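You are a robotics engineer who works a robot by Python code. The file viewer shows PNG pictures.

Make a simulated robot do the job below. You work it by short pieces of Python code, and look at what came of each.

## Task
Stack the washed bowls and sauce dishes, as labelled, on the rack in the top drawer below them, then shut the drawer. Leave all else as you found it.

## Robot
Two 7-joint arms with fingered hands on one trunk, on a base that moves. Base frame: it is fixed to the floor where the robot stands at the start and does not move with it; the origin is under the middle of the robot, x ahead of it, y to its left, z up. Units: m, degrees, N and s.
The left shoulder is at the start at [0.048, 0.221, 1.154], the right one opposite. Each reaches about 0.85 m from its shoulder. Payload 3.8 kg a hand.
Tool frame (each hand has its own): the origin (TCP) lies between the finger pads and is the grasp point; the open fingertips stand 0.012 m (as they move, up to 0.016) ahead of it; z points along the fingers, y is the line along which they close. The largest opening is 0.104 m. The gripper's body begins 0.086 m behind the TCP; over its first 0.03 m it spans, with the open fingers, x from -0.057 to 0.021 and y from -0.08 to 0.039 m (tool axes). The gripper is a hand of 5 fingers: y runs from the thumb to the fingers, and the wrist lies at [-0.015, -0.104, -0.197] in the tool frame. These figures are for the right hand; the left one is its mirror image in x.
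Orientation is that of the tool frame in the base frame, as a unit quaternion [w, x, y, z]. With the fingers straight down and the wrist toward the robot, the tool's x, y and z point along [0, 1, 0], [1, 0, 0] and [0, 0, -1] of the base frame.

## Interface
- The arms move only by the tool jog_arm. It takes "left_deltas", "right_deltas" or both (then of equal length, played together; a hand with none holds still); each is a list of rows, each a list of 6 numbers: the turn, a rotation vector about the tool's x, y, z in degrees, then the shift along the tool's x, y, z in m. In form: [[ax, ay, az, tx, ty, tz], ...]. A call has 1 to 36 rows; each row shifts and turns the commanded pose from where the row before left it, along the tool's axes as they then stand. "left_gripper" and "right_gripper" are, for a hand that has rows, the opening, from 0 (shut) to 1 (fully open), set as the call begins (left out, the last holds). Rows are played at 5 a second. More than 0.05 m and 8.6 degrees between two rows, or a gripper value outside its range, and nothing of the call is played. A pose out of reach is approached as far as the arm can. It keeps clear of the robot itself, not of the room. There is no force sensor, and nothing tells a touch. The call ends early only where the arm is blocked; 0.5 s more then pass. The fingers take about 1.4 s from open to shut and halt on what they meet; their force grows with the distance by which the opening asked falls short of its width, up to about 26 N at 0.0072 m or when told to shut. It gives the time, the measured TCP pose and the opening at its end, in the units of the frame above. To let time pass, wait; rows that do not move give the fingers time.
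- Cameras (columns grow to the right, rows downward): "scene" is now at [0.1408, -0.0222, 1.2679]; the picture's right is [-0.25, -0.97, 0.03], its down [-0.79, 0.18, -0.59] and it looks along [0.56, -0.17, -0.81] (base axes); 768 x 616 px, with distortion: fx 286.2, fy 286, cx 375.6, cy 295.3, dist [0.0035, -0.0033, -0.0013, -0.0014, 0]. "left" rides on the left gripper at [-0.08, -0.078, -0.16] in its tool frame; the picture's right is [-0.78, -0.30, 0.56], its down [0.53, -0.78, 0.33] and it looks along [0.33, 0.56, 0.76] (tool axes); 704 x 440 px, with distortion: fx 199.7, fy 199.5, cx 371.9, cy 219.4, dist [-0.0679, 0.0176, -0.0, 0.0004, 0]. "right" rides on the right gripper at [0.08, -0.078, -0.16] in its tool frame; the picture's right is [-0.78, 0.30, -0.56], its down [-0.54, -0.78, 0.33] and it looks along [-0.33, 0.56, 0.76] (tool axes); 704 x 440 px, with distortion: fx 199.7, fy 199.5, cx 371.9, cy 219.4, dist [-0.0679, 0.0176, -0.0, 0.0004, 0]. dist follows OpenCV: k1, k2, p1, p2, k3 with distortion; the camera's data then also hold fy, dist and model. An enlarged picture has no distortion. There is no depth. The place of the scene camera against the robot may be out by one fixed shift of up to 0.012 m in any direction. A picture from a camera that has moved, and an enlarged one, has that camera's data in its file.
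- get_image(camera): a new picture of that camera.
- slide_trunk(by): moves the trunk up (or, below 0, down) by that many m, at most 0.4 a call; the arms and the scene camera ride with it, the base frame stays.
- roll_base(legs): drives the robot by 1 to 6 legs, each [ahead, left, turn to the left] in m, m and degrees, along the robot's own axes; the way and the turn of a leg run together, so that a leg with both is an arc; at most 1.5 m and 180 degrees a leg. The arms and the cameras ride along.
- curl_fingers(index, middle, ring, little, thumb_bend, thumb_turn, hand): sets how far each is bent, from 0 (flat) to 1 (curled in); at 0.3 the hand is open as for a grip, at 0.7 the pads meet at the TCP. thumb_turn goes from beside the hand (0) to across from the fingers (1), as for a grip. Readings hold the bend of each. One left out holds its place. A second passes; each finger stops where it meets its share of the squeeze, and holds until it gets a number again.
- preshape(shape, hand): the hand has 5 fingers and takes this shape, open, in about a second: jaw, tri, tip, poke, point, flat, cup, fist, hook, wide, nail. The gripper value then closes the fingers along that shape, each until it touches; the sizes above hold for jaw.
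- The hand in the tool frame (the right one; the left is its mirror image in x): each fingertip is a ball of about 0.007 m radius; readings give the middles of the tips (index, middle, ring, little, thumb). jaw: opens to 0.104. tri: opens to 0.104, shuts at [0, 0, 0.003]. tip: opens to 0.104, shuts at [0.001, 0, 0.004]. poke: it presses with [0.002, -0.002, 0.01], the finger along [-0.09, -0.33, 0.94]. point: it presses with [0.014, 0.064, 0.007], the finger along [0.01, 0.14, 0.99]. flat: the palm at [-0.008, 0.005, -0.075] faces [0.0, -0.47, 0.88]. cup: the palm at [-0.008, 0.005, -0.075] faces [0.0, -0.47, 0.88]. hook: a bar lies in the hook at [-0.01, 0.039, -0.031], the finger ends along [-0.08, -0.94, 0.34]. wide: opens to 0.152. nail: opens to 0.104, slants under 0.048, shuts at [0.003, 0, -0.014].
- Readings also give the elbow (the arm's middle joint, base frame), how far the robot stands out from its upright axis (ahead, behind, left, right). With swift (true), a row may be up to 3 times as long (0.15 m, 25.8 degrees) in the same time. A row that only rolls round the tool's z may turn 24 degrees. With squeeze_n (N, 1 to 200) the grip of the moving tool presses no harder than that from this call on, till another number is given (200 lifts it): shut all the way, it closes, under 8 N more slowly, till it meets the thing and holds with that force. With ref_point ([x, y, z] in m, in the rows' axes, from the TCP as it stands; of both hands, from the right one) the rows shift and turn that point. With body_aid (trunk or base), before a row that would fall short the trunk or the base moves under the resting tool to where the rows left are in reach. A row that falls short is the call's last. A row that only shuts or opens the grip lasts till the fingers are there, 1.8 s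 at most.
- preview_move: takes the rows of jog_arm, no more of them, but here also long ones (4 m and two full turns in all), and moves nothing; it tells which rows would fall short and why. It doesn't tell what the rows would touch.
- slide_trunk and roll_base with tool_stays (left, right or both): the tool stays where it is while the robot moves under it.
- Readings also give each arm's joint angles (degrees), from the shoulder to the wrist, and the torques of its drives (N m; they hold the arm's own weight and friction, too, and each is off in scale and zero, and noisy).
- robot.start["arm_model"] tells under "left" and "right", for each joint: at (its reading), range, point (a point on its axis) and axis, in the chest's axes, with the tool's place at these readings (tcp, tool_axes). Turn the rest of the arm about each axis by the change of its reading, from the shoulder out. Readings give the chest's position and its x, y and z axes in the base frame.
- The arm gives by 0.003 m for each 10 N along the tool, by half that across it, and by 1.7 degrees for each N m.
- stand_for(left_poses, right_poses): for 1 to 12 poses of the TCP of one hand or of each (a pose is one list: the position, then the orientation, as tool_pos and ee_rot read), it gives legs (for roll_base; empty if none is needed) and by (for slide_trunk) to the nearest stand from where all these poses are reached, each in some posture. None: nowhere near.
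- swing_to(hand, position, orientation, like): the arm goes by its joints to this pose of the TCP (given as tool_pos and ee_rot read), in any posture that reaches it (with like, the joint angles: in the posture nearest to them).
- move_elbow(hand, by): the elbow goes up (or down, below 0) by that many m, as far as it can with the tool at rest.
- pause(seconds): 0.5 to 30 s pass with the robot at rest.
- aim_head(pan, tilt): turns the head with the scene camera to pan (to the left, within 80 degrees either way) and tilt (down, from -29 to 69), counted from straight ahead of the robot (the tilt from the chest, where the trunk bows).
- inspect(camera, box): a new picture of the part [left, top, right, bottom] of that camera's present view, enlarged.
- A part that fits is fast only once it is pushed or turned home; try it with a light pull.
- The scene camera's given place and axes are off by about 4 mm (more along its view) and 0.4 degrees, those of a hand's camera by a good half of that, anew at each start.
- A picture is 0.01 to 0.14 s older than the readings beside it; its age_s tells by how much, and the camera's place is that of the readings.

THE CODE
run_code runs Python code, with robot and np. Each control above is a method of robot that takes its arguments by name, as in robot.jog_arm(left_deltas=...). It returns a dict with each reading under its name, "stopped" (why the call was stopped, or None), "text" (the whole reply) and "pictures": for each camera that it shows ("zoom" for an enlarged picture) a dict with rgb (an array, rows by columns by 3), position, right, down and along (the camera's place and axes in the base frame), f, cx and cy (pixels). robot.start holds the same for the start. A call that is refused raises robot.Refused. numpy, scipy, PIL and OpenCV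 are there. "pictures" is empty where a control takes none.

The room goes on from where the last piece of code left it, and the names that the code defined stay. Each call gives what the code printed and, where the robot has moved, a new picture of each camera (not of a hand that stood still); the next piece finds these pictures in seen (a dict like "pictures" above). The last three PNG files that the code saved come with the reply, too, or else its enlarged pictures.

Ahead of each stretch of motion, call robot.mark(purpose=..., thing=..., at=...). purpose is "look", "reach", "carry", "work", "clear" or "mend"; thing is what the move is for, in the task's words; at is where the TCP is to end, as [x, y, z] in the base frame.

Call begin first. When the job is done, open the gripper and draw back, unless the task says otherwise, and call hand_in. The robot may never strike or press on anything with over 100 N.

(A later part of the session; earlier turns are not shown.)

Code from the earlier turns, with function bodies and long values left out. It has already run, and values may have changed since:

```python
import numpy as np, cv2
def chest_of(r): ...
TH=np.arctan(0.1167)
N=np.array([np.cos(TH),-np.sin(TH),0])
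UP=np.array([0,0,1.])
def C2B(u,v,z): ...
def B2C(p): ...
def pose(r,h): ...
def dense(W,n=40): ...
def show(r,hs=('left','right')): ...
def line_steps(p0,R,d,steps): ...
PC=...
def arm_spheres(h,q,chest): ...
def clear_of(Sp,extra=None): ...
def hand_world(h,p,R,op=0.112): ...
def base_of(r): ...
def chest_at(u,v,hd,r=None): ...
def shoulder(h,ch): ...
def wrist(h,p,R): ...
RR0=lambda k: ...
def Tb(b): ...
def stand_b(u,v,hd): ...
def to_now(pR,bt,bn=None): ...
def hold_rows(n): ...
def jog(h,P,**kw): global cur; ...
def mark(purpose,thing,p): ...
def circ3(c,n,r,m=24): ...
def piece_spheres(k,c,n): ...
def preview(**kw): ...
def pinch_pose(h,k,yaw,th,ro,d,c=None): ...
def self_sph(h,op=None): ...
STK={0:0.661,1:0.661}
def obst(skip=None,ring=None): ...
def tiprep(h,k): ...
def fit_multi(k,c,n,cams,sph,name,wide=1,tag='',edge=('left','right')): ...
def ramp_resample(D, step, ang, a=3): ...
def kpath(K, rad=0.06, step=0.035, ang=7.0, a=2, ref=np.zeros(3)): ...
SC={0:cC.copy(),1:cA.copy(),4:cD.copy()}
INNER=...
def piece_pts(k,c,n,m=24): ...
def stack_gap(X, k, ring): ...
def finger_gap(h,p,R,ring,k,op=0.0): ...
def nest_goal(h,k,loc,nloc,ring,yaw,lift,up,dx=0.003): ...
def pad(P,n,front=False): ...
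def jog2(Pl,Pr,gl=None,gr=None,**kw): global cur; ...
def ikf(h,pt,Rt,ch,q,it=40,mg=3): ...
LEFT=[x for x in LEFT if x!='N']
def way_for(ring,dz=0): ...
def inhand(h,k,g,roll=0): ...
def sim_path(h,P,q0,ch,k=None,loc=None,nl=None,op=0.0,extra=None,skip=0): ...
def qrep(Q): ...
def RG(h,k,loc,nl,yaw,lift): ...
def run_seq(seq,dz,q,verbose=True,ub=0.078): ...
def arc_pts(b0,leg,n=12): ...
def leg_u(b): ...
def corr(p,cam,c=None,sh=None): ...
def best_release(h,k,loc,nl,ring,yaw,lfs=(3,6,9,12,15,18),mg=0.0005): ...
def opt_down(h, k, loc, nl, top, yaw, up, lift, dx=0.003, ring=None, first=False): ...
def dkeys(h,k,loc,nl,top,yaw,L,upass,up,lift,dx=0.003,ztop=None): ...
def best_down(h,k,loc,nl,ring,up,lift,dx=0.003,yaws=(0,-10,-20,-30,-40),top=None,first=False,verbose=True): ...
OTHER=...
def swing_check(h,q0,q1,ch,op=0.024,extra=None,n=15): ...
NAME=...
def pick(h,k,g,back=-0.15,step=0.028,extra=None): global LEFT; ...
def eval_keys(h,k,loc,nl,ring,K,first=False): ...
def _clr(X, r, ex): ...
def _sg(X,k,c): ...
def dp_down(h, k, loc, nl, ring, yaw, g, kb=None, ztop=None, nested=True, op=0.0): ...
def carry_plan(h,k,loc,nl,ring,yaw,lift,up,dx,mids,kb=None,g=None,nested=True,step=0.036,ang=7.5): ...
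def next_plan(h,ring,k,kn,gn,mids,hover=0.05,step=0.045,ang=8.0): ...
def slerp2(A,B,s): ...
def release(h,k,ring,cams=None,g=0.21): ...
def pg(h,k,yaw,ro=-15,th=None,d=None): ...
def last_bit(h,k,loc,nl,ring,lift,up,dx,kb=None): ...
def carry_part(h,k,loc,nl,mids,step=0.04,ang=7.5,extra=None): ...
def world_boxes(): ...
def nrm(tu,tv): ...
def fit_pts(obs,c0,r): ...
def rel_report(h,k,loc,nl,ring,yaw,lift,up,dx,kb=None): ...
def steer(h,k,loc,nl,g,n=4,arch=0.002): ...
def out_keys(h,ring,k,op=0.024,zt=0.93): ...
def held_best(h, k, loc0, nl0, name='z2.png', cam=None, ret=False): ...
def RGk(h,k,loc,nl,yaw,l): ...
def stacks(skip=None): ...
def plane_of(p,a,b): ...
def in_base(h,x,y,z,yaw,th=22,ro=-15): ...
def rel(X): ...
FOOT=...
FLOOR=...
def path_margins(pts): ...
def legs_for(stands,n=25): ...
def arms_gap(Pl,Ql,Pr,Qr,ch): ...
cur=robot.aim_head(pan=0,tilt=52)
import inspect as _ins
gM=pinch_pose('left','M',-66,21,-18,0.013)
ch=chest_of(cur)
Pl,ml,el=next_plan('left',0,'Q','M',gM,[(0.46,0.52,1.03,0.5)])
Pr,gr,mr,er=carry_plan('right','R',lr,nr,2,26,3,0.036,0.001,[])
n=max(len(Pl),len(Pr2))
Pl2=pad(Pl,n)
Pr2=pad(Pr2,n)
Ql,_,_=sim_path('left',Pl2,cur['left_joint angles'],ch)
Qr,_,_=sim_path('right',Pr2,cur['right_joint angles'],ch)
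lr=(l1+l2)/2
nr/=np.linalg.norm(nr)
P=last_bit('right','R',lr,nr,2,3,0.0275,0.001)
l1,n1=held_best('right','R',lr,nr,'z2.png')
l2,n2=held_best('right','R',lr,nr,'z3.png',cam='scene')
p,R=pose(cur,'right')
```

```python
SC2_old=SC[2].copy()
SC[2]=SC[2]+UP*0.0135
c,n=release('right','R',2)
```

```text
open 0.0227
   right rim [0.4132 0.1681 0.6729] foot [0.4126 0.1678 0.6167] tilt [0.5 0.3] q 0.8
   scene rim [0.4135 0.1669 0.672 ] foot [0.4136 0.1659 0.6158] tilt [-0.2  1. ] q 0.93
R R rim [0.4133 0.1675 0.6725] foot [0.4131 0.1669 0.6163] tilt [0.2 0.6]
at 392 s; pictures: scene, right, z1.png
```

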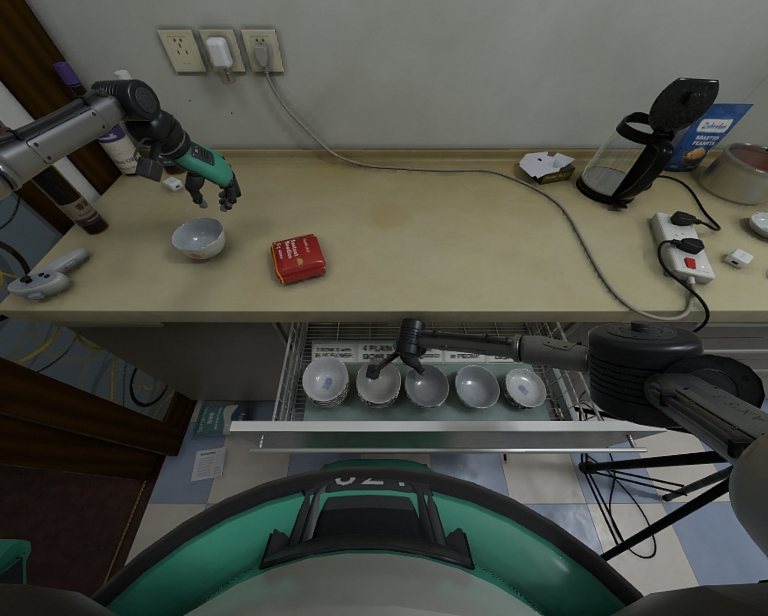

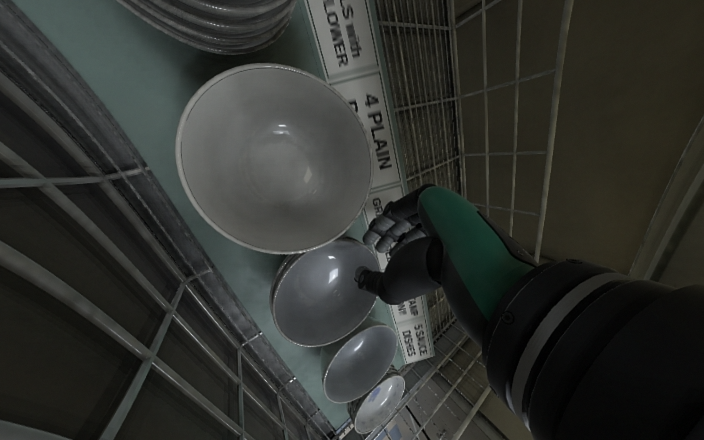

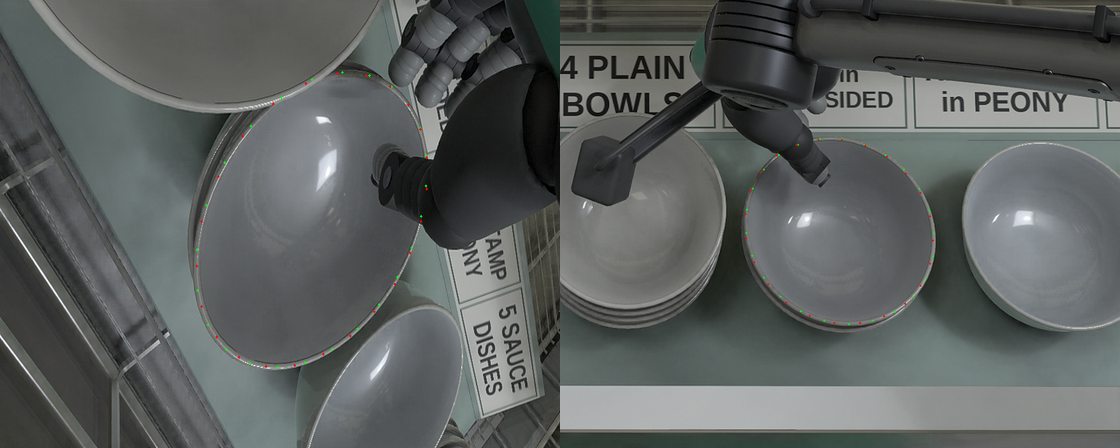

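```python
SC[2]=c.copy(); STK[2]=0.674
cM,nM=fit_multi('M',PC['M'],UP,['left','scene'],self_sph('left'),'z1.png',1,'M'); print(B2C(PC['M']))
print(FOOT.round(3).tolist(),FLOOR)
print(OTHER)
print(robot.start['arm_model']['left']['range'])
print(INNER)
```

```text
left rim [0.6771 0.7106 0.9453] foot [0.6767 0.7108 0.8842] tilt [ 0.3 -0.2] q 0.99
   scene rim [0.6746 0.709  0.947 ] foot [0.6747 0.7086 0.886 ] tilt [-0.2  0.3] q 0.84
M M rim [0.6758 0.7098 0.9461] foot [0.6757 0.7097 0.8851] tilt [0.1 0.1]
[0.676  0.7103 0.9452]
[[0.25, 0.2], [0.18, 0.28], [0.0, 0.28], [-0.25, 0.2], [-0.385, 0.08], [-0.385, -0.08], [-0.25, -0.2], [0.0, -0.28], [0.18, -0.28], [0.25, -0.2]] {'footA': (-0.02, -0.442), 'footB': (0.187, -0.853), 'loop': (0.0, -0.7), 'loop2': (0.07, -0.74), 'plug': (0.31, -0.25), 't1leg': (-0.79, -1.03), 't1leg2': (-0.79, -1.25), 't2leg': (-0.92, -0.22)}
{'kettle': (array([ 0.87, -0.39]), 0.1, 1.23), 'khandle': (array([ 0.77, -0.39]), 0.04, 1.12), 'strip': (array([ 0.65, -0.42]), 0.1, 0.945), 'tea': (array([ 1.  , -0.27]), 0.08, 0.94), 'noodles': (array([0.64, 0.48]), 0.1, 0.92), 'pole': (array([ 0.23 , -0.547]), 0.025, 1.35), 'pot': (array([ 0.945, -0.79 ]), 0.095, 1.04), 'pothandle': (array([ 0.99, -0.96]), 0.09, 1.0), 'charger': (array([ 0.645, -0.57 ]), 0.03, 0.915)}
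[[-66.0, 170.0], [-23.0, 147.0], [-147.0, 147.0], [2.0, 144.0], [-164.0, 164.0], [-115.0, 115.0], [-172.0, 172.0]]
{0: array([[ 0.0546, -0.001 ],
       [ 0.0532,  0.    ],
       [ 0.0495,  0.01  ],
       [ 0.0455,  0.02  ],
       [ 0.0405,  0.03  ],
       [ 0.0365,  0.035 ],
       [ 0.031 ,  0.039 ],
       [ 0.022 ,  0.043 ],
       [ 0.    ,  0.0455]]), 1: array([[ 0.0498, -0.001 ],
       [ 0.0484,  0.    ],
       [ 0.046 ,  0.006 ],
       [ 0.042 ,  0.012 ],
       [ 0.036 ,  0.017 ],
       [ 0.028 ,  0.0198],
       [ 0.    ,  0.0205]]), 2: array([[ 0.0549, -0.001 ],
       [ 0.0535,  0.    ],
       [ 0.049 ,  0.018 ],
       [ 0.046 ,  0.03  ],
       [ 0.042 ,  0.039 ],
       [ 0.036 ,  0.045 ],
       [ 0.025 ,  0.05  ],
       [ 0.    ,  0.052 ]])}
at 392 s; pictures: z1.png
```

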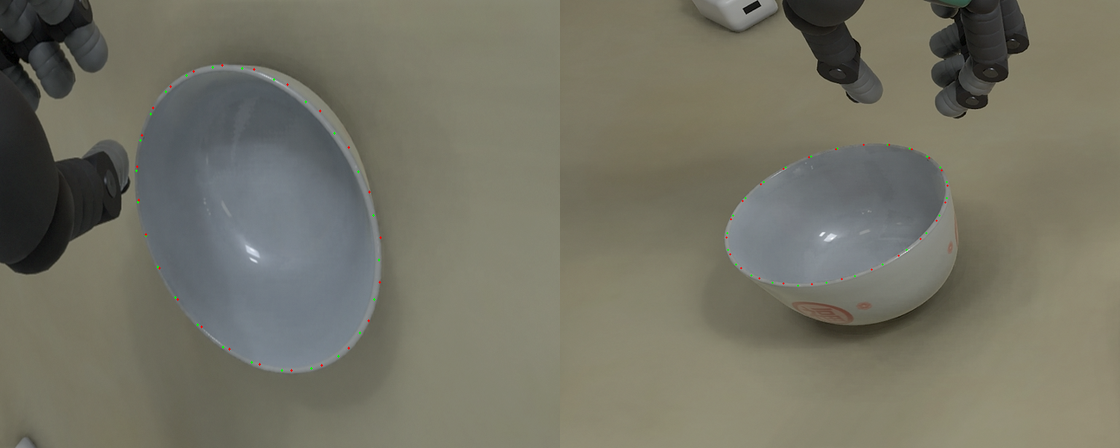

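```python
PC['M']=C2B(0.6768,0.7105,0.9453)
gM=pinch_pose('left','M',-66,21,-18,0.013)
lm0,nm0=inhand('left','M',gM);print(lm0,nm0)
gPn=pg('left','P',0);lp0,np0=inhand('left','P',gPn)
q0=np.array([52,28,-100,89,30,-55,18.])
def try_stand(h,k,loc,nl,ring,yaw,lift,up,st,q0=q0):
    g=nest_goal(h,k,loc,nl,ring,yaw,lift,up,0.001);ch=chest_at(*st)
    d=np.linalg.norm(wrist(h,*g)-shoulder(h,ch))
    q,e=ikf(h,*g,ch,q0,it=80)
    ex={**stacks(ring),**OTHER}
    a=clear_of(arm_spheres(h,q,ch),ex);b=clear_of(hand_world(h,*g,0.024),ex)
    ka=min(a,key=a.get);kb=min(b,key=b.get)
    pm=path_margins([stand_b(*st)]);kp=min((x for x in pm if x!='bar'),key=pm.get)
    print(st,'yaw',yaw,'d %.3f e %.4f'%(d,e),q.round(),ka,a[ka],kb,b[kb],'bar',pm['bar'],kp,pm[kp])
for st in[(0.06,0.07,0),(0.04,0.1,-15),(0.03,0.1,-25),(0.02,0.12,-35),(0.02,0.06,-30)]:
    for yaw in(-15,-30,-45): try_stand('left','M',lm0,nm0,3,yaw,3,0.032,st)
print()
for st in[(0.02,0.02,-30),(0.01,0.03,-40),(0.01,0.05,-50),(0.01,0.08,-60),(0.02,0.1,-75),(0.03,0.14,-90)]:
    for yaw in(0,-15,-30): try_stand('left','P',lp0,np0,4,yaw,9,0.014,st)
```

```text
[-0.0019 -0.0526  0.0095] [ 0.2885 -0.3584 -0.8879]
(0.06, 0.07, 0) yaw -15 d 0.590 e 0.0000 [ 42.  -6. -89.  49.  19. -66.  54.] counter 0.037 counter 0.017 bar 0.055 plug 0.079
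(0.06, 0.07, 0) yaw -30 d 0.582 e 0.0000 [ 43.  -4. -93.  53.  20. -61.  44.] counter 0.048 counter 0.02 bar 0.055 plug 0.079
(0.06, 0.07, 0) yaw -45 d 0.573 e 0.0001 [ 44.  -2. -96.  57.  22. -56.  33.] counter 0.059 face 0.023 bar 0.055 plug 0.079
(0.04, 0.1, -15) yaw -15 d 0.578 e 0.0000 [ 43.   5. -85.  55.  21. -69.  61.] counter 0.036 counter 0.017 bar 0.043 plug 0.122
(0.04, 0.1, -15) yaw -30 d 0.571 e 0.0000 [ 44.   6. -89.  58.  21. -64.  51.] counter 0.048 counter 0.02 bar 0.043 plug 0.122
(0.04, 0.1, -15) yaw -45 d 0.563 e 0.0000 [ 45.   8. -92.  62.  22. -59.  41.] counter 0.059 face 0.023 bar 0.043 plug 0.122
(0.03, 0.1, -25) yaw -15 d 0.556 e 0.0000 [ 42.  17. -83.  65.  23. -71.  67.] counter 0.036 counter 0.017 bar 0.038 plug 0.152
(0.03, 0.1, -25) yaw -30 d 0.549 e 0.0000 [ 43.  18. -86.  67.  22. -66.  57.] counter 0.048 counter 0.02 bar 0.038 plug 0.152
(0.03, 0.1, -25) yaw -45 d 0.541 e 0.0000 [ 44.  19. -90.  70.  22. -61.  48.] counter 0.06 face 0.023 bar 0.038 plug 0.152
(0.02, 0.12, -35) yaw -15 d 0.544 e 0.0001 [ 41.  25. -80.  69.  25. -73.  73.] counter 0.036 counter 0.017 bar 0.038 plug 0.2
(0.02, 0.12, -35) yaw -30 d 0.538 e 0.0000 [ 42.  26. -84.  72.  23. -67.  63.] counter 0.048 counter 0.02 bar 0.038 plug 0.2
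(0.02, 0.12, -35) yaw -45 d 0.530 e 0.0001 [ 43.  27. -88.  75.  22. -62.  54.] counter 0.06 face 0.023 bar 0.038 plug 0.2
(0.02, 0.06, -30) yaw -15 d 0.527 e 0.0001 [ 40.  30. -82.  76.  23. -71.  71.] counter 0.036 counter 0.017 bar 0.042 plug 0.156
(0.02, 0.06, -30) yaw -30 d 0.520 e 0.0000 [ 41.  31. -86.  78.  22. -66.  62.] counter 0.048 counter 0.02 bar 0.042 plug 0.156
(0.02, 0.06, -30) yaw -45 d 0.512 e 0.0001 [ 43.  32. -90.  81.  21. -60.  52.] counter 0.06 face 0.023 bar 0.042 plug 0.156

(0.02, 0.02, -30) yaw 0 d 0.577 e 0.0000 [ 40.  12. -77.  55.  20. -72.  82.] counter 0.036 counter 0.031 bar 0.042 plug 0.136
(0.02, 0.02, -30) yaw -15 d 0.572 e 0.0001 [ 41.  14. -81.  58.  20. -67.  72.] counter 0.046 railR 0.029 bar 0.042 plug 0.136
(0.02, 0.02, -30) yaw -30 d 0.566 e 0.0000 [ 42.  15. -84.  61.  19. -61.  63.] counter 0.054 railR 0.011 bar 0.042 plug 0.136
(0.01, 0.03, -40) yaw 0 d 0.560 e 0.0000 [ 37.  23. -75.  63.  23. -74.  88.] counter 0.036 counter 0.031 bar 0.045 footA 0.142
(0.01, 0.03, -40) yaw -15 d 0.555 e 0.0000 [ 39.  24. -78.  65.  21. -69.  78.] counter 0.046 railR 0.029 bar 0.045 footA 0.142
(0.01, 0.03, -40) yaw -30 d 0.549 e 0.0000 [ 40.  25. -82.  68.  21. -63.  69.] counter 0.055 railR 0.011 bar 0.045 footA 0.142
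(0.01, 0.05, -50) yaw 0 d 0.544 e 0.0002 [ 34.  32. -72.  70.  26. -75.  94.] counter 0.036 counter 0.031 bar 0.043 footA 0.173
(0.01, 0.05, -50) yaw -15 d 0.539 e 0.0000 [ 36.  33. -77.  71.  23. -70.  85.] counter 0.046 railR 0.029 bar 0.043 footA 0.173
(0.01, 0.05, -50) yaw -30 d 0.533 e 0.0000 [ 38.  34. -80.  73.  22. -65.  76.] counter 0.055 railR 0.011 bar 0.043 footA 0.173
(0.01, 0.08, -60) yaw 0 d 0.534 e 0.0000 [ 32.  39. -70.  73.  29. -75. 100.] counter 0.036 counter 0.031 bar 0.047 plug 0.186
(0.01, 0.08, -60) yaw -15 d 0.529 e 0.0001 [ 34.  40. -75.  75.  26. -71.  91.] counter 0.046 railR 0.029 bar 0.047 plug 0.186
(0.01, 0.08, -60) yaw -30 d 0.524 e 0.0000 [ 35.  40. -79.  77.  24. -65.  82.] counter 0.056 railR 0.011 bar 0.047 plug 0.186
(0.02, 0.1, -75) yaw 0 d 0.505 e 0.0000 [ 24.  53. -69.  83.  35. -73. 113.] counter 0.037 counter 0.031 bar 0.041 plug 0.163
(0.02, 0.1, -75) yaw -15 d 0.500 e 0.0000 [ 27.  53. -74.  84.  31. -69. 104.] counter 0.048 railR 0.029 bar 0.041 plug 0.163
(0.02, 0.1, -75) yaw -30 d 0.496 e 0.0000 [ 29.  54. -78.  86.  26. -65.  95.] counter 0.058 railR 0.011 bar 0.041 plug 0.163
(0.03, 0.14, -90) yaw 0 d 0.491 e 0.0000 [ 17.  63. -68.  87.  42. -67. 124.] counter 0.039 counter 0.031 bar 0.04 plug 0.161
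(0.03, 0.14, -90) yaw -15 d 0.487 e 0.0000 [ 21.  63. -73.  88.  36. -65. 116.] counter 0.05 railR 0.029 bar 0.04 plug 0.161
(0.03, 0.14, -90) yaw -30 d 0.482 e 0.0000 [ 24.  64. -78.  90.  30. -61. 108.] counter 0.061 railR 0.011 bar 0.04 plug 0.161
at 392 s; pictures: none, as the robot has not moved
```

```python
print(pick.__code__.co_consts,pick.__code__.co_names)
import dis,io
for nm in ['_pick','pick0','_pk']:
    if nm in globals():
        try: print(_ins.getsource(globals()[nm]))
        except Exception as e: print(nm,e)
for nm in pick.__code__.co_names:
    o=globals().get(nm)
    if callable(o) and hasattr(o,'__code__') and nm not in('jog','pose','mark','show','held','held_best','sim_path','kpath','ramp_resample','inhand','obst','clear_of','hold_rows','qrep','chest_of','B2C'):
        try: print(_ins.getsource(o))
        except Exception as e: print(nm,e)
for st in[(0.015,0.14,-35),(0.01,0.13,-35),(0.0,0.12,-35)]:
    L,pts=legs_for([st]);print(st,np.round(L,3),path_margins(pts))
    try_stand('left','M',lm0,nm0,3,-30,3,0.032,st)
```

```text
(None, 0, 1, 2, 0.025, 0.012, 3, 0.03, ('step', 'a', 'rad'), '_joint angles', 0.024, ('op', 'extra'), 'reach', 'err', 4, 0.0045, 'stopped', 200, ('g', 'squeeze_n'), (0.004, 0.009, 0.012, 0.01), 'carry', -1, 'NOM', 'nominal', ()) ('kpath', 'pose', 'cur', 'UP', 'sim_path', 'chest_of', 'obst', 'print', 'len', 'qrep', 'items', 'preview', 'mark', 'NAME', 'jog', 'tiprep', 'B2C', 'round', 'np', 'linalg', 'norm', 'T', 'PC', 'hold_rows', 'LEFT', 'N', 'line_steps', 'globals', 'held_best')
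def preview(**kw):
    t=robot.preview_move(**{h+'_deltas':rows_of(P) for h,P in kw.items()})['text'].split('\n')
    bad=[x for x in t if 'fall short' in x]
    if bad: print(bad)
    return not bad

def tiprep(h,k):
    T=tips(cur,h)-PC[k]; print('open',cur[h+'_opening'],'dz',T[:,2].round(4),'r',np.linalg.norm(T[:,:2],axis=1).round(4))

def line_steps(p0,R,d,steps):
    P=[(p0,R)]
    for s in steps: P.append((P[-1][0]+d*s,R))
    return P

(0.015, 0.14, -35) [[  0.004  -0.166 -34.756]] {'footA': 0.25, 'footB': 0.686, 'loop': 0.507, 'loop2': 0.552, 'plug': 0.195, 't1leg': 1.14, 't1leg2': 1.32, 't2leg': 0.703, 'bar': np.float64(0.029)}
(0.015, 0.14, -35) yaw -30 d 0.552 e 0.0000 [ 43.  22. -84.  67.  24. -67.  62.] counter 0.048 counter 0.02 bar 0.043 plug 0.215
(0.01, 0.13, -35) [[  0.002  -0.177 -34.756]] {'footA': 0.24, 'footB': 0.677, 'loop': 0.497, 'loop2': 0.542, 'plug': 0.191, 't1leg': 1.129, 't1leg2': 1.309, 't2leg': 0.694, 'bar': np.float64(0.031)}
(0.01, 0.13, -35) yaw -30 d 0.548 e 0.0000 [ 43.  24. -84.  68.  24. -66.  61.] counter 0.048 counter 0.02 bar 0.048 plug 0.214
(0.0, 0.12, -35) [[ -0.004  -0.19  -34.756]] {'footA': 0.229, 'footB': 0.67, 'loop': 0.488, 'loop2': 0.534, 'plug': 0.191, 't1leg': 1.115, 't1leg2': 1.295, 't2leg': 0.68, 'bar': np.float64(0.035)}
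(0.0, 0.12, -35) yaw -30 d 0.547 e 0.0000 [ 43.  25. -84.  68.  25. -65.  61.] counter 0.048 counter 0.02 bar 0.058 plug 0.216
at 392 s; pictures: none, as the robot has not moved
```

```python
ch=chest_of(cur)
K=out_keys('right',2,'R')
Rpark=K[-1][1]
A=kpath(K[-2:]+[(C2B(0.43,0.12,0.985),Rpark),(C2B(0.43,0.06,0.99),Rpark)],step=0.006,ang=1.2,a=0,rad=0.05)
Pr=ramp_resample(K[:-2]+A,0.045,8,3)
Qr,b,er=sim_path('right',Pr,cur['right_joint angles'],ch,op=0.024,extra={**obst(None,2),**OTHER})
print(len(Pr)-1,qrep(Qr),er,{a:x for a,x in b.items() if x<0.03},Qr[-1].round())
print([round(finger_gap('right',*x,2,'R',0.024),4) for x in dense(Pr[:4],2)])
for p,R in Pr: print(B2C(p).round(3),end=' ')
print(np.linalg.norm(wrist('right',*Pr[-1])-shoulder('right',ch)))
Pl=kpath([pose(cur,'left'),(gM[0]-gM[1][:,2]*0.025+UP*0.012,gM[1]),gM],step=0.028,a=3,rad=0.03)
Ql,b,el=sim_path('left',Pl,cur['left_joint angles'],ch,op=0.024,extra={**obst('M'),**OTHER})
print(len(Pl)-1,qrep(Ql),el,{a:x for a,x in b.items() if x<0.05})
for p,R in Pl:
    Sx=hand_world('left',p,R,0.024);rim=circ3(PC['M']-UP*0.001,UP,RR0('M'),90)
    print(B2C(p).round(3),round(float((np.linalg.norm(Sx[:,None,:3]-rim[None],axis=2)-Sx[:,3:4]-0.001).min()),4))
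```

```text
14 q4 71..129 q6 -93..-59 q1 48..67 q2 21..66 q7 27..56 0.00015321677243581945 {'h.face': 0.02, 'h.counter': 0.016, 'h.s2': 0.026, 'a.counter': 0.02} [ 67.  67. -79. 130.  55. -86.  28.]
[0.0025, 0.0026, 0.003, 0.005, 0.0078, 0.0079, 0.0136]
[0.457 0.188 0.68 ] [0.459 0.189 0.683] [0.463 0.19  0.689] [0.45  0.192 0.706] [0.42  0.192 0.735] [0.406 0.192 0.773] [0.399 0.192 0.814] [0.399 0.192 0.855] [0.405 0.192 0.896] [0.414 0.188 0.936] [0.422 0.157 0.962] [0.428 0.121 0.98 ] [0.43  0.091 0.987] [0.43  0.07  0.989] [0.43 0.06 0.99] 0.319804156266414
6 q4 46..57 q6 -67..-60 q1 71..77 q2 38..43 q7 -70..-63 0.00017421820217174697 {'h.counter': 0.03}
[0.692 0.65  1.012] 0.0502
[0.692 0.65  1.006] 0.0442
[0.693 0.65  0.993] 0.0328
[0.694 0.652 0.973] 0.0179
[0.695 0.656 0.954] 0.0103
[0.697 0.66  0.942] 0.0118
[0.697 0.662 0.935] 0.0142
at 392 s; pictures: none, as the robot has not moved
```

```python
Pl2=pad(Pl,len(Pr),front=True)
assert preview(left=Pl2,right=Pr)
mark('reach',NAME['M'],gM[0]); jog2(Pl2,Pr); show(cur); tiprep('left','M')
print('err',B2C(pose(cur,'left')[0]-gM[0]).round(4))
cM,nM=fit_multi('M',PC['M'],UP,['left','scene'],self_sph('left'),'z1.png',1,'M')
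cR,nR=fit_multi('R',SC[2],UP,['scene'],self_sph('right'),'z2.png',1,'R')
```

```text
t 394.7 stopped None base [0.0947, 0.2881, -6.9] chest [0.077, 0.2939, 1.2846] [0.9926, -0.1181, -0.0285] trunk [-0.355, 0.101]
left uvz [0.6969 0.6626 0.9362] [-0.203, 0.964, 0.121, 0.126] open 0.0236 q [72.5, 38.7, -76.2, 46.9, 85.6, -59.8, -69.8] tq [17.96, 2.35, 5.68, 1.14, 0.15, 0.46, 0.05] elbow [0.3964, 0.6384, 1.21]
right uvz [0.4311 0.0615 0.9893] [0.015, 0.528, 0.807, -0.265] open 0.0224 q [67.2, 66.4, -78.9, 129.6, 54.3, -85.5, 27.8] tq [9.53, 1.91, 7.81, 1.47, -0.52, -0.13, 0.0] elbow [0.1948, -0.2012, 1.2266]
open 0.0236 dz [-0.0196 -0.016  -0.0079  0.0059 -0.005 ] r [0.067  0.0689 0.0761 0.0868 0.033 ]
err [-0.0003  0.0006  0.0008]
   left rim [0.6769 0.7109 0.9442] foot [0.6766 0.7116 0.8832] tilt [ 0.2 -0.6] q 0.96
   scene rim [0.67   0.7047 0.9515] foot [0.67   0.7041 0.8904] tilt [-0.   0.6] q 0.83
M M rim [0.6734 0.7078 0.9478] foot [0.6733 0.7078 0.8868] tilt [ 0.1 -0. ]
   scene rim [0.4133 0.1672 0.6727] foot [0.4133 0.1666 0.6165] tilt [-0.   0.6] q 1.0
R R rim [0.4133 0.1672 0.6727] foot [0.4133 0.1666 0.6165] tilt [-0.   0.6]
at 395 s; pictures: scene, right, left, z1.png, z2.png
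```

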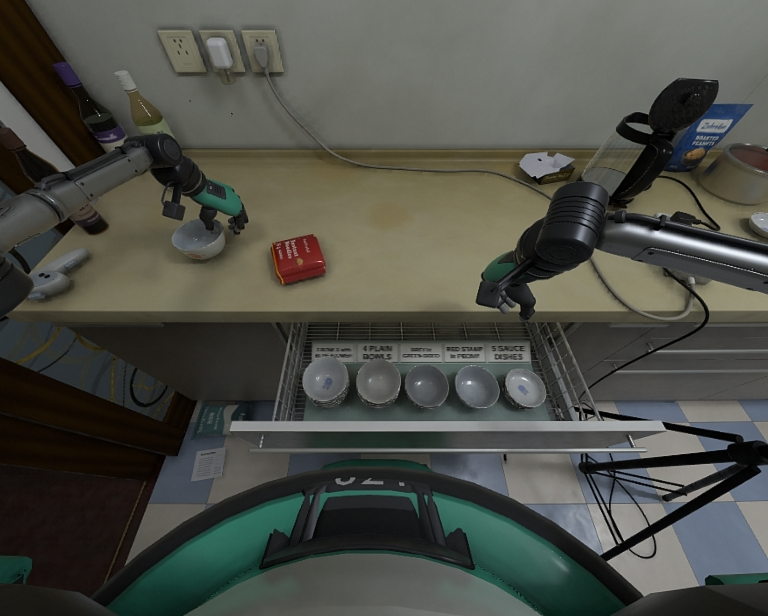

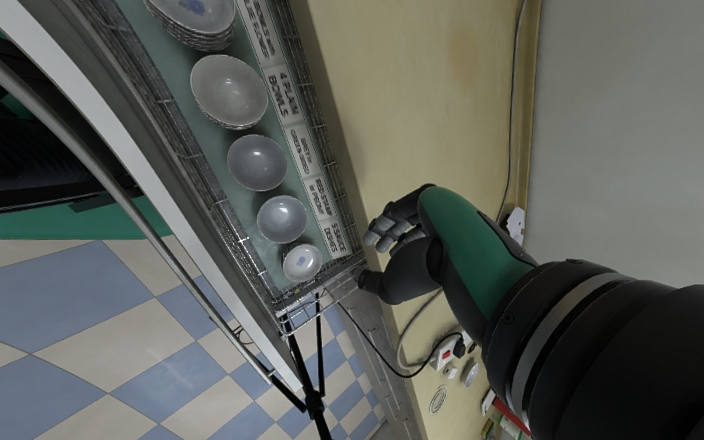

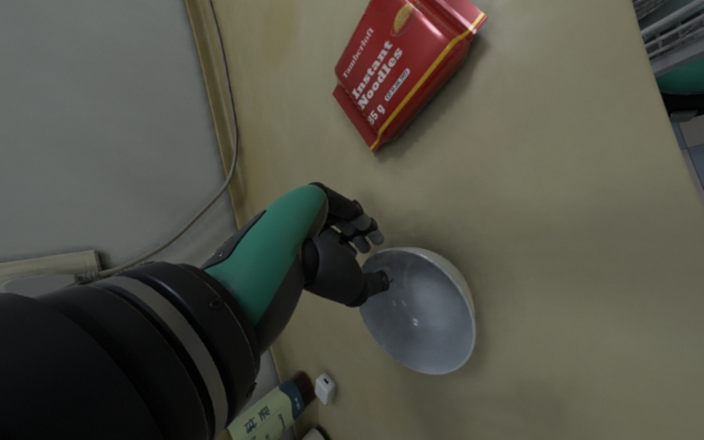

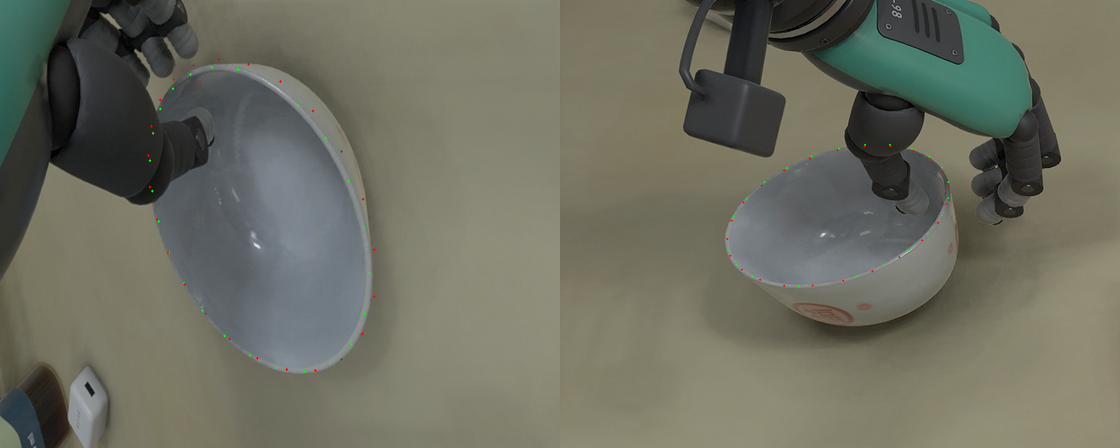

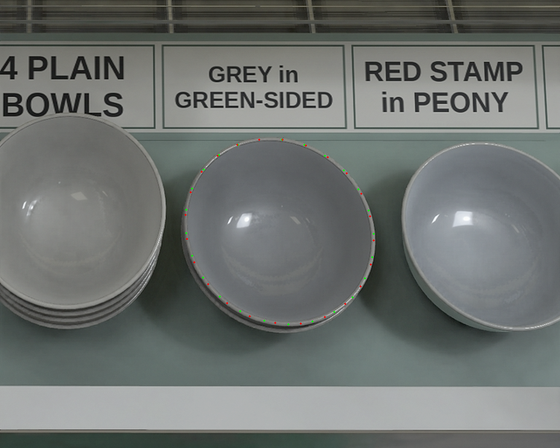

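```python
lm0,nm0=inhand('left','M',pose(cur,'left'))
jog('left',hold_rows(2),g=0,squeeze_n=200); tiprep('left','M')
if 'M' in LEFT: LEFT.remove('M')
p,R=pose(cur,'left')
d=UP-0.15*N;d/=np.linalg.norm(d)
P=line_steps(p,R,d,(0.004,0.009,0.012,0.01))
mark('carry',NAME['M'],P[-1][0]); jog('left',P); show(cur)
print('nominal',lm0.round(4))
lm,nm=held_best('left','M',lm0,nm0,'z2.png')
```

```text
open 0.0 dz [-0.0164 -0.0107 -0.0024  0.0135 -0.0095] r [0.0537 0.0553 0.0584 0.0719 0.0442]
t 397.6 stopped None base [0.0947, 0.2881, -6.9] chest [0.0772, 0.2942, 1.2846] [0.9926, -0.1181, -0.0286] trunk [-0.355, 0.101]
left uvz [0.6923 0.6622 0.9709] [-0.202, 0.964, 0.121, 0.127] open 0.0 q [74.6, 42.8, -75.4, 53.9, 84.5, -63.2, -66.2] tq [18.82, 1.15, 7.18, 0.84, 0.2, 0.34, -0.04] elbow [0.3886, 0.6577, 1.2234]
right uvz [0.4301 0.0624 0.991 ] [0.015, 0.529, 0.806, -0.264] open 0.0224 q [67.2, 66.2, -78.9, 129.5, 54.3, -85.7, 27.9] tq [9.7, 2.55, 7.91, 1.65, -0.44, -0.06, 0.01] elbow [0.1932, -0.1977, 1.2335]
nominal [-0.0018 -0.0517  0.0102]
  q 0.96 at pinch: height 0.0015 radial 0.0021 [-0.0071 -0.053   0.0106] tilt [-3.5 -1.8] rim [0.6669 0.7099 0.9784]
  q 0.96 at pinch: height 0.0013 radial 0.0021 [-0.0072 -0.053   0.0105] tilt [-3.5 -1.7] rim [0.6669 0.7098 0.9785]
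  q 0.94 at pinch: height 0.0015 radial 0.0021 [-0.0072 -0.0531  0.0106] tilt [-3.5 -1.8] rim [0.6669 0.7099 0.9785]
at 398 s; pictures: scene, left, z2.png
```

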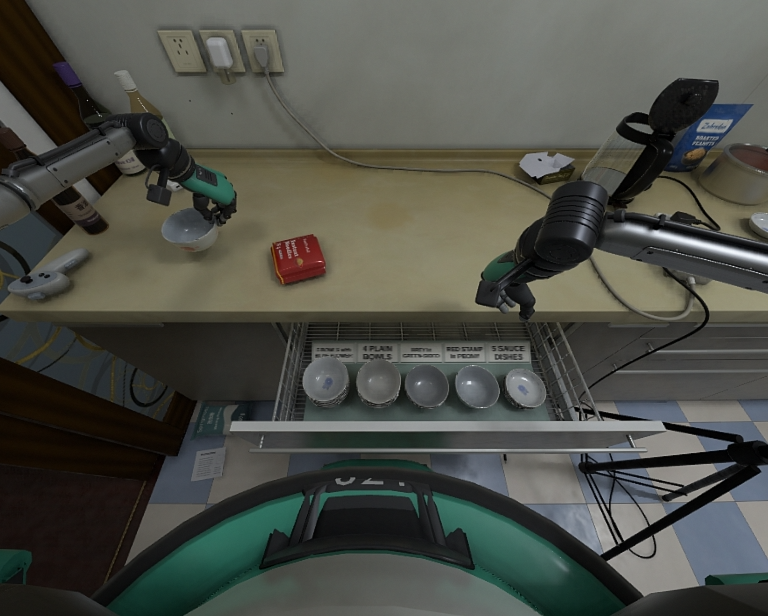

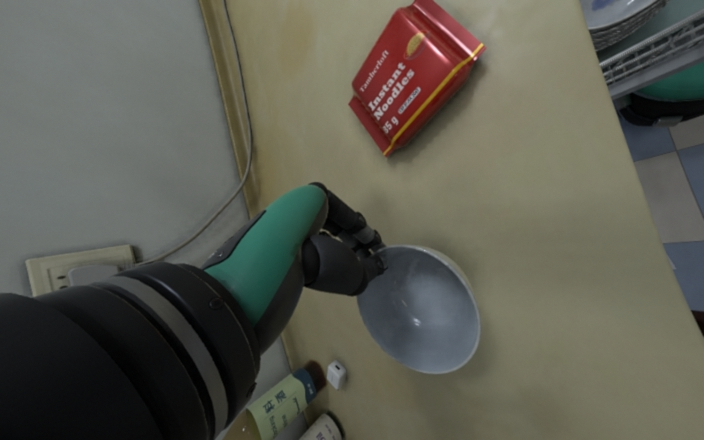

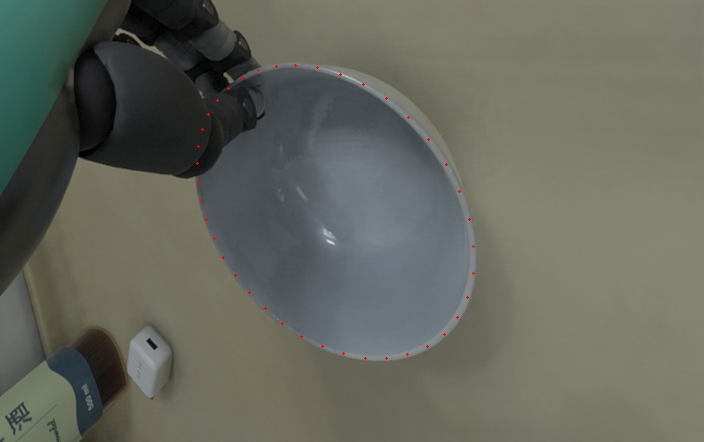

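```python
S3=(0.0,0.12,-35)
for yaw in(-25,-35,-45):
    g=rel_report('left','M',lm,nm,3,yaw,2,0.034,0.0005)
    K,c_,prof=dp_down('left','M',lm,nm,3,yaw,g)
    print('  ',[B2C(p+R@lm).round(3).tolist() for p,R in K[:3]],eval_keys('left','M',lm,nm,3,K))
    a=to_now(K[0],stand_b(*S3));print('  now',B2C(a[0]+a[1]@lm).round(3))
best_release('left','M',lm,nm,3,-35,lfs=(0,2,4))
for up in(0.014,0.016,0.018,0.02,0.022,0.024):
    print(up,round(stack_gap(piece_pts('M',SC[3]+UP*up,UP),'M',3),4))
```

```text
-25 2 0.034 0.0005 gap 0.0055 fgap 0.0133 foot off 0.0016 {'counter': 0.013}
   [[0.383, 0.037, 0.97], [0.38, 0.037, 0.934], [0.378, 0.037, 0.904]] {'h.counter': (0.009, 28), 'p.railF': (0.027, 20), 'c.face': (0.02, 27)}
  now [0.422 0.447 0.97 ]
-35 2 0.034 0.0005 gap 0.0055 fgap 0.0134 foot off 0.0016 {'counter': 0.016}
   [[0.383, 0.037, 0.97], [0.38, 0.037, 0.934], [0.378, 0.037, 0.904]] {'h.counter': (0.011, 28), 'p.railF': (0.025, 21), 'c.face': (0.017, 27), 'p.s3': (0.029, 33)}
  now [0.422 0.447 0.97 ]
-45 2 0.034 0.0005 gap 0.0055 fgap 0.0133 foot off 0.0016 {'counter': 0.02}
   [[0.382, 0.037, 0.97], [0.378, 0.037, 0.934], [0.375, 0.037, 0.904]] {'h.counter': (0.015, 25), 'p.railF': (0.026, 21), 'c.face': (0.023, 27), 'p.s3': (0.029, 33)}
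  now [0.422 0.447 0.97 ]
lift 0 up,dx,gap,fgap (0.0225, 0.001, 0.0016, 0.0013)
lift 2 up,dx,gap,fgap (0.0205, 0.001, 0.0016, 0.001)
lift 4 up,dx,gap,fgap (0.0185, 0.002, 0.0006, 0.0013)
0.014 0.0005
0.016 0.001
0.018 0.0015
0.02 0.0019
0.022 0.0024
0.024 0.0029
at 398 s; pictures: none, as the robot has not moved
```

```python
P,m,er=carry_part('left','M',lm,nm,[(0.62,0.67,1.01,-56,0),(0.43,0.455,0.995,-8,2)])
print([B2C(p+R@lm).round(3).tolist() for p,R in P])
assert m>0.02 and er<0.002 and preview(left=P)
mark('carry',NAME['M'],P[-1][0]); jog('left',P); show(cur)
lm2,nm2=held_best('left','M',lm,nm,'z2.png',cam='scene')
L,pts=legs_for([S3]);print(np.round(L,3),path_margins(pts))
# sweep of both arms and the bowl during the arc
def sweep(pts,held_={}):
    bn=base_of(cur);ch=chest_of(cur);out={}
    S={h:np.r_[hand_world(h,*pose(cur,h),0.024),arm_spheres(h,np.array(cur[h+'_joint angles']),ch)] for h in('left','right')}
    for h,(k,l,n) in held_.items():
        p,R=pose(cur,h);S['p'+h]=piece_spheres(k,p+R@l,R@n)
    Rn,tn=Tb(bn)
    for b in pts:
        Rt,tt=Tb(b);M=Rt@Rn.T
        for nme,X in S.items():
            Y=np.c_[(X[:,:3]-tn)@M.T+tt,X[:,3]]
            for kk,v in clear_of(Y,{**obst(),**OTHER}).items(): out[nme+'.'+kk]=min(out.get(nme+'.'+kk,9),v)
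    return {a:x for a,x in out.items() if x<0.12}
print(sweep(pts,{'left':('M',lm,nm)}))
```

```text
11 rows q4 53..116 q6 -88..-63 q1 72..75 q2 42..53 q7 -66..49 e 0.0001 {'p.noodles': 0.029} [ 73.  47. -82. 116.  54. -89.  49.]
[[0.667, 0.71, 0.978], [0.66, 0.704, 0.983], [0.645, 0.691, 0.993], [0.623, 0.67, 1.004], [0.592, 0.638, 1.007], [0.562, 0.605, 1.005], [0.533, 0.571, 1.003], [0.504, 0.538, 1.001], [0.474, 0.505, 0.998], [0.452, 0.48, 0.997], [0.437, 0.463, 0.996], [0.43, 0.455, 0.995]]
t 400.3 stopped None base [0.0947, 0.2881, -6.9] chest [0.0781, 0.2944, 1.2819] [0.9925, -0.118, -0.0304] trunk [-0.355, 0.101]
left uvz [0.481  0.4474 0.9896] [-0.205, 0.811, 0.548, 0.007] open 0.0 q [74.0, 47.7, -83.3, 117.0, 54.5, -88.7, 49.4] tq [14.4, 0.44, 8.11, 1.18, -0.37, -0.03, -0.05] elbow [0.3761, 0.6793, 1.2193]
right uvz [0.4303 0.0622 0.9906] [0.015, 0.529, 0.806, -0.264] open 0.0224 q [70.2, 66.5, -81.4, 129.8, 55.3, -85.2, 28.3] tq [9.93, 2.62, 8.02, 1.48, -0.4, -0.06, -0.03] elbow [0.1922, -0.2007, 1.2315]
  q 0.88 at pinch: height -0.0024 radial -0.0009 [-0.0066 -0.0528  0.0088] tilt [-2.6  0. ] rim [0.4282 0.4551 0.9972]
  q 0.88 at pinch: height -0.0024 radial -0.0009 [-0.0066 -0.0528  0.0087] tilt [-2.6  0. ] rim [0.4281 0.4551 0.9972]
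  q 0.88 at pinch: height -0.0025 radial -0.0009 [-0.0066 -0.0528  0.0087] tilt [-2.6  0. ] rim [0.4281 0.4551 0.9972]
[[ -0.004  -0.19  -34.756]] {'footA': 0.229, 'footB': 0.67, 'loop': 0.488, 'loop2': 0.534, 'plug': 0.191, 't1leg': 1.115, 't1leg2': 1.295, 't2leg': 0.68, 'bar': np.float64(0.035)}
{'left.counter': 0.085, 'left.noodles': 0.065, 'right.counter': 0.098, 'pleft.counter': 0.058, 'pleft.noodles': 0.082}
at 400 s; pictures: scene, left, z2.png
```

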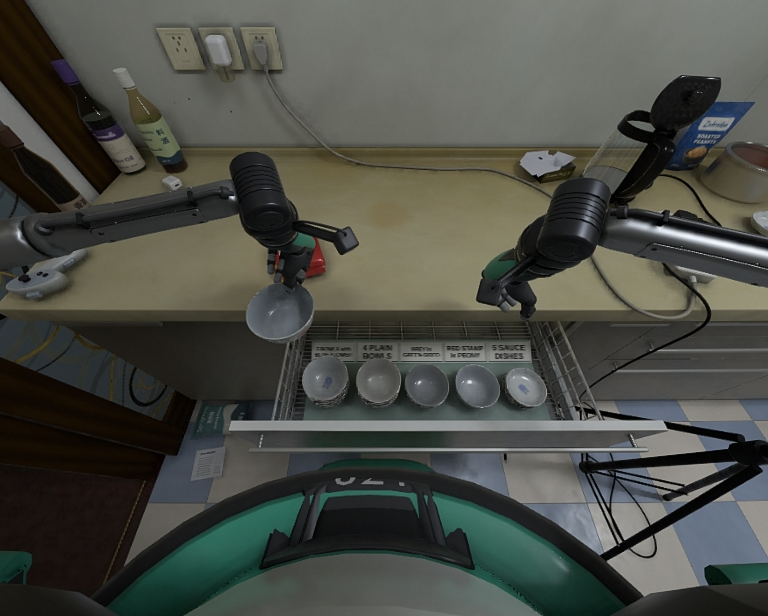

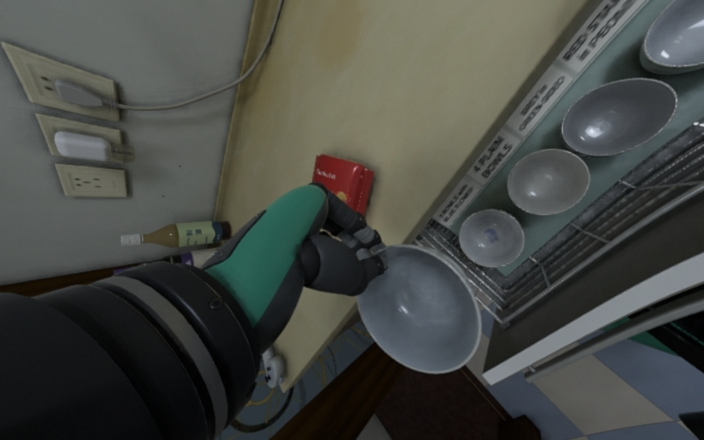

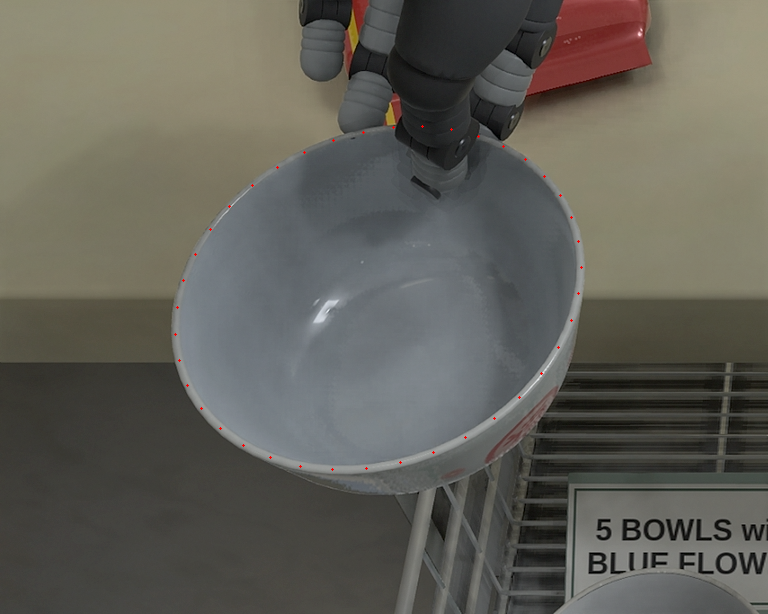

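```python
S3=(-0.012,0.12,-35)
L,pts=legs_for([S3]);print(np.round(L,3),path_margins(pts))
tgt=to_now(pose(cur,'left'),base_of(cur),stand_b(*S3))
mark('carry',NAME['M'],tgt[0]); cur=robot.roll_base(legs=[[float(x) for x in l] for l in L]); show(cur)
b=base_of(cur);print(B2C(np.r_[b[:2],0]).round(3),b[2]+np.degrees(TH))
cB,nB=fit_multi('B',SC[3],UP,['scene'],self_sph('left'),'z1.png',1,'B');print(B2C(SC[3]))
cD,nD=fit_multi('E',SC[4],UP,['scene'],self_sph('left'),'z2.png',1,'E');print(B2C(SC[4]))
```

```text
[[ -0.016  -0.194 -34.756]] {'footA': 0.229, 'footB': 0.673, 'loop': 0.488, 'loop2': 0.536, 'plug': 0.196, 't1leg': 1.108, 't1leg2': 1.288, 't2leg': 0.67, 'bar': np.float64(0.04)}
t 402.8 stopped None base [0.0089, 0.1226, -42.0] chest [-0.0102, 0.1356, 1.2804] [0.7477, -0.6633, -0.0303] trunk [-0.352, 0.104]
left uvz [0.4182 0.0058 0.9898] [-0.193, 0.938, 0.279, 0.068] open 0.0 q [74.0, 47.8, -83.3, 116.9, 54.6, -88.6, 49.2] tq [13.96, 0.25, 7.87, 1.25, -0.48, -0.12, 0.03] elbow [0.4545, 0.2841, 1.2167]
right uvz [ 0.155  -0.2821  0.9895] [-0.065, 0.746, 0.61, -0.258] open 0.0224 q [70.3, 66.3, -81.5, 129.7, 55.1, -85.6, 28.5] tq [9.76, 2.5, 7.88, 1.52, -0.41, 0.0, -0.04] elbow [-0.1949, -0.3373, 1.2322]
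[-0.005  0.123  0.   ] -35.343690748139686
   scene rim [0.4118 0.0363 0.6676] foot [0.4113 0.0359 0.6065] tilt [0.5 0.4] q 0.95
B B rim [0.4118 0.0363 0.6676] foot [0.4113 0.0359 0.6065] tilt [0.5 0.4]
[0.4133 0.0366 0.6655]
   scene rim [ 0.4126 -0.0924  0.6563] foot [ 0.4126 -0.0926  0.6291] tilt [-0.   0.4] q 1.0
E E rim [ 0.4126 -0.0924  0.6563] foot [ 0.4126 -0.0926  0.6291] tilt [-0.   0.4]
[ 0.4121 -0.0927  0.6564]
at 403 s; pictures: scene, right, left, z1.png, z2.png
```

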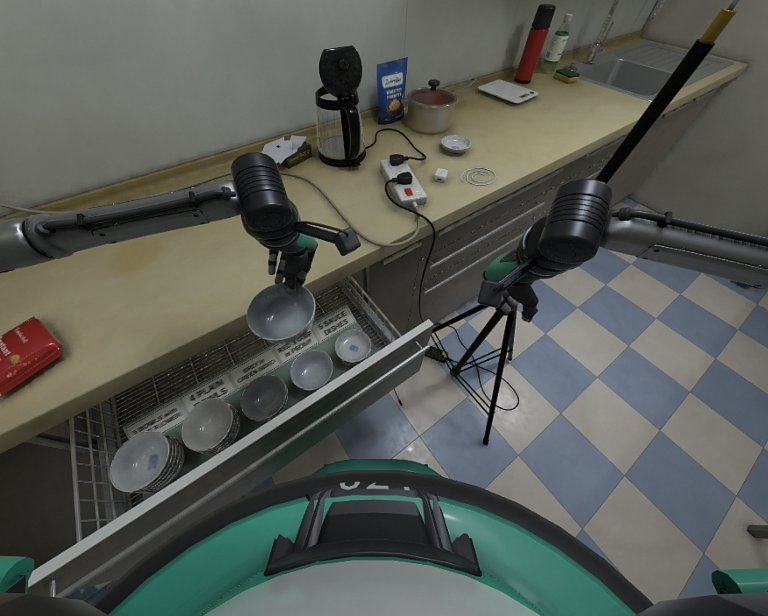

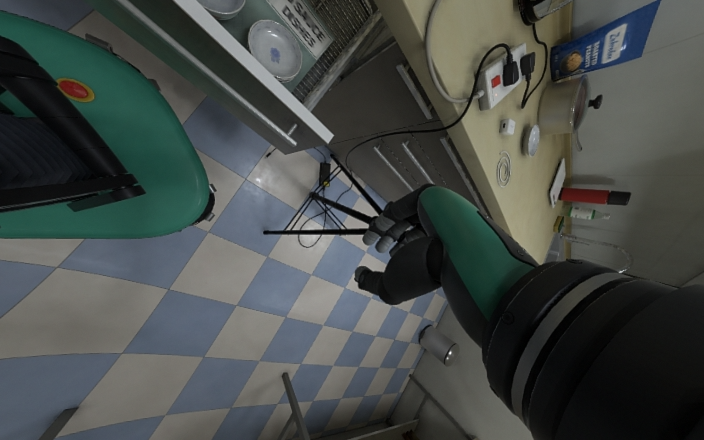

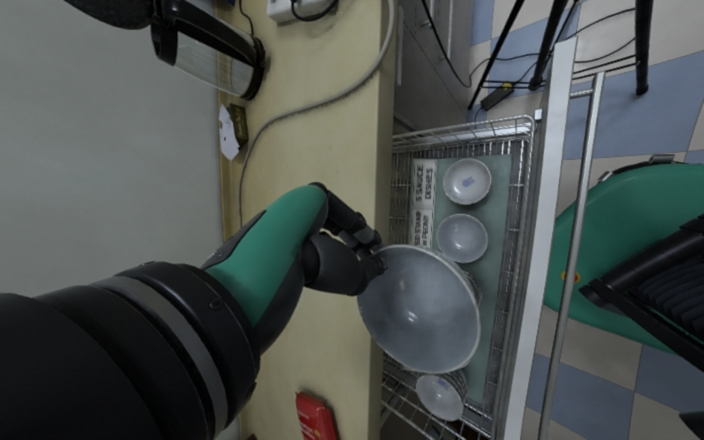

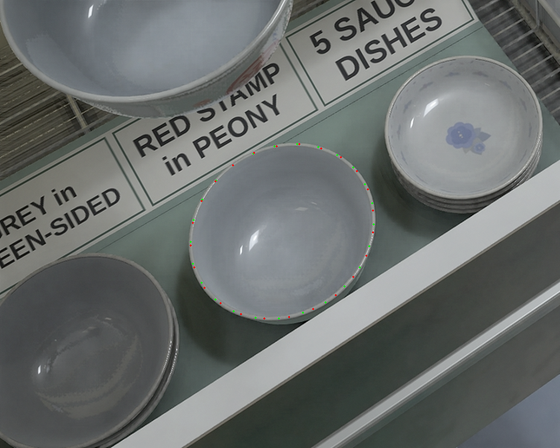

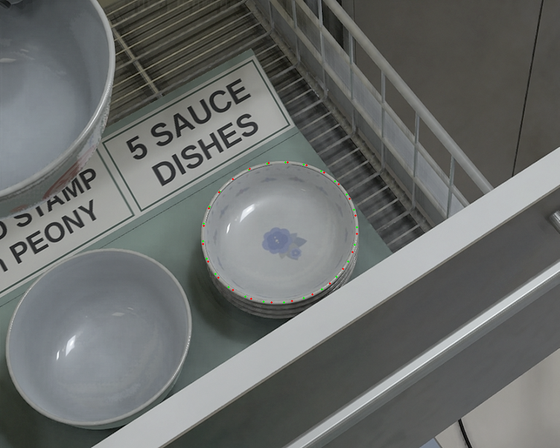

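```python
cB,nB=fit_multi('B',SC[3],UP,['left','scene'],self_sph('left'),'z1.png',1,'B')
lm2,nm2=held_best('left','M',lm,nm,'z2.png')
lm3,nm3=held_best('left','M',lm,nm,'z3.png',cam='scene')
for yaw in(-36,-43):
    P,g,m,er=carry_plan('left','M',lm,nm,3,yaw,2,0.042,0.0005,[])
for p,R in P: print(B2C(p+R@lm).round(3),{a:x for a,x in clear_of(hand_world('left',p,R,0),stacks(3)).items() if x<0.03},{a:x for a,x in clear_of(piece_spheres('M',p+R@lm,R@nm),stacks(3)).items() if x<0.04})
```

```text
left rim [0.4127 0.0363 0.6693] foot [0.4126 0.0359 0.6082] tilt [0.2 0.3] q 0.95
   scene rim [0.4118 0.0363 0.6676] foot [0.4112 0.0359 0.6065] tilt [0.6 0.4] q 0.97
B B rim [0.4123 0.0363 0.6684] foot [0.4119 0.0359 0.6074] tilt [0.4 0.3]
  q 0.67 at pinch: height -0.0022 radial -0.0023 [-0.0062 -0.0517  0.0079] tilt [-1.3  1.4] rim [0.3804 0.0415 0.9979]
  q 0.64 at pinch: height -0.0020 radial -0.0005 [-0.0051 -0.0528  0.0107] tilt [-2.8  2.4] rim [0.3805 0.0441 0.9959]
  q 0.63 at pinch: height -0.0020 radial -0.0022 [-0.0062 -0.0517  0.008 ] tilt [-1.2  1.3] rim [0.3803 0.0416 0.9978]
  q 0.87 at pinch: height -0.0037 radial -0.0015 [-0.0066 -0.0527  0.0073] tilt [-2.8  0.8] rim [0.3794 0.0418 0.9986]
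  q 0.86 at pinch: height -0.0036 radial -0.0015 [-0.0066 -0.0527  0.0074] tilt [-2.8  0.8] rim [0.3795 0.0418 0.9986]
  q 0.86 at pinch: height -0.0037 radial -0.0014 [-0.0067 -0.0528  0.0073] tilt [-2.8  0.8] rim [0.3794 0.0418 0.9986]
13 rows q4 72..118 q6 -88..-55 q1 53..74 q2 29..48 q7 49..78 e 0.0002 {'h.face': 0.026, 'h.counter': 0.01, 'p.railF': 0.024} [ 54.  29. -98.  72.  36. -55.  56.]
  gaps [0.0265, 0.008, 0.0056, 0.0069, 0.0085] 0.0212
12 rows q4 72..119 q6 -88..-52 q1 52..74 q2 29..49 q7 49..69 e 0.0002 {'h.face': 0.025, 'h.counter': 0.014, 'p.railF': 0.026} [ 54.  30. -99.  73.  36. -53.  51.]
  gaps [0.0353, 0.0133, 0.0057, 0.0069, 0.0085] 0.0212
[0.379 0.043 0.996] {} {}
[0.38  0.041 0.988] {} {}
[0.382 0.038 0.973] {} {}
[0.38  0.037 0.945] {} {}
[0.377 0.037 0.908] {} {}
[0.375 0.037 0.87 ] {} {}
[0.374 0.037 0.833] {} {'face': 0.032}
[0.374 0.037 0.798] {} {'face': 0.032}
[0.378 0.037 0.765] {'counter': 0.029} {'face': 0.037, 'railF': 0.027}
[0.388 0.037 0.735] {'face': 0.029, 'counter': 0.017} {'railF': 0.031}
[0.399 0.037 0.72 ] {'face': 0.025, 'counter': 0.016} {'s3': 0.035}
[0.408 0.037 0.712] {'counter': 0.015} {'s3': 0.032}
[0.413 0.037 0.708] {'counter': 0.014} {'s5': 0.039, 's3': 0.03}
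at 403 s; pictures: z1.png, z2.png, z3.png
```

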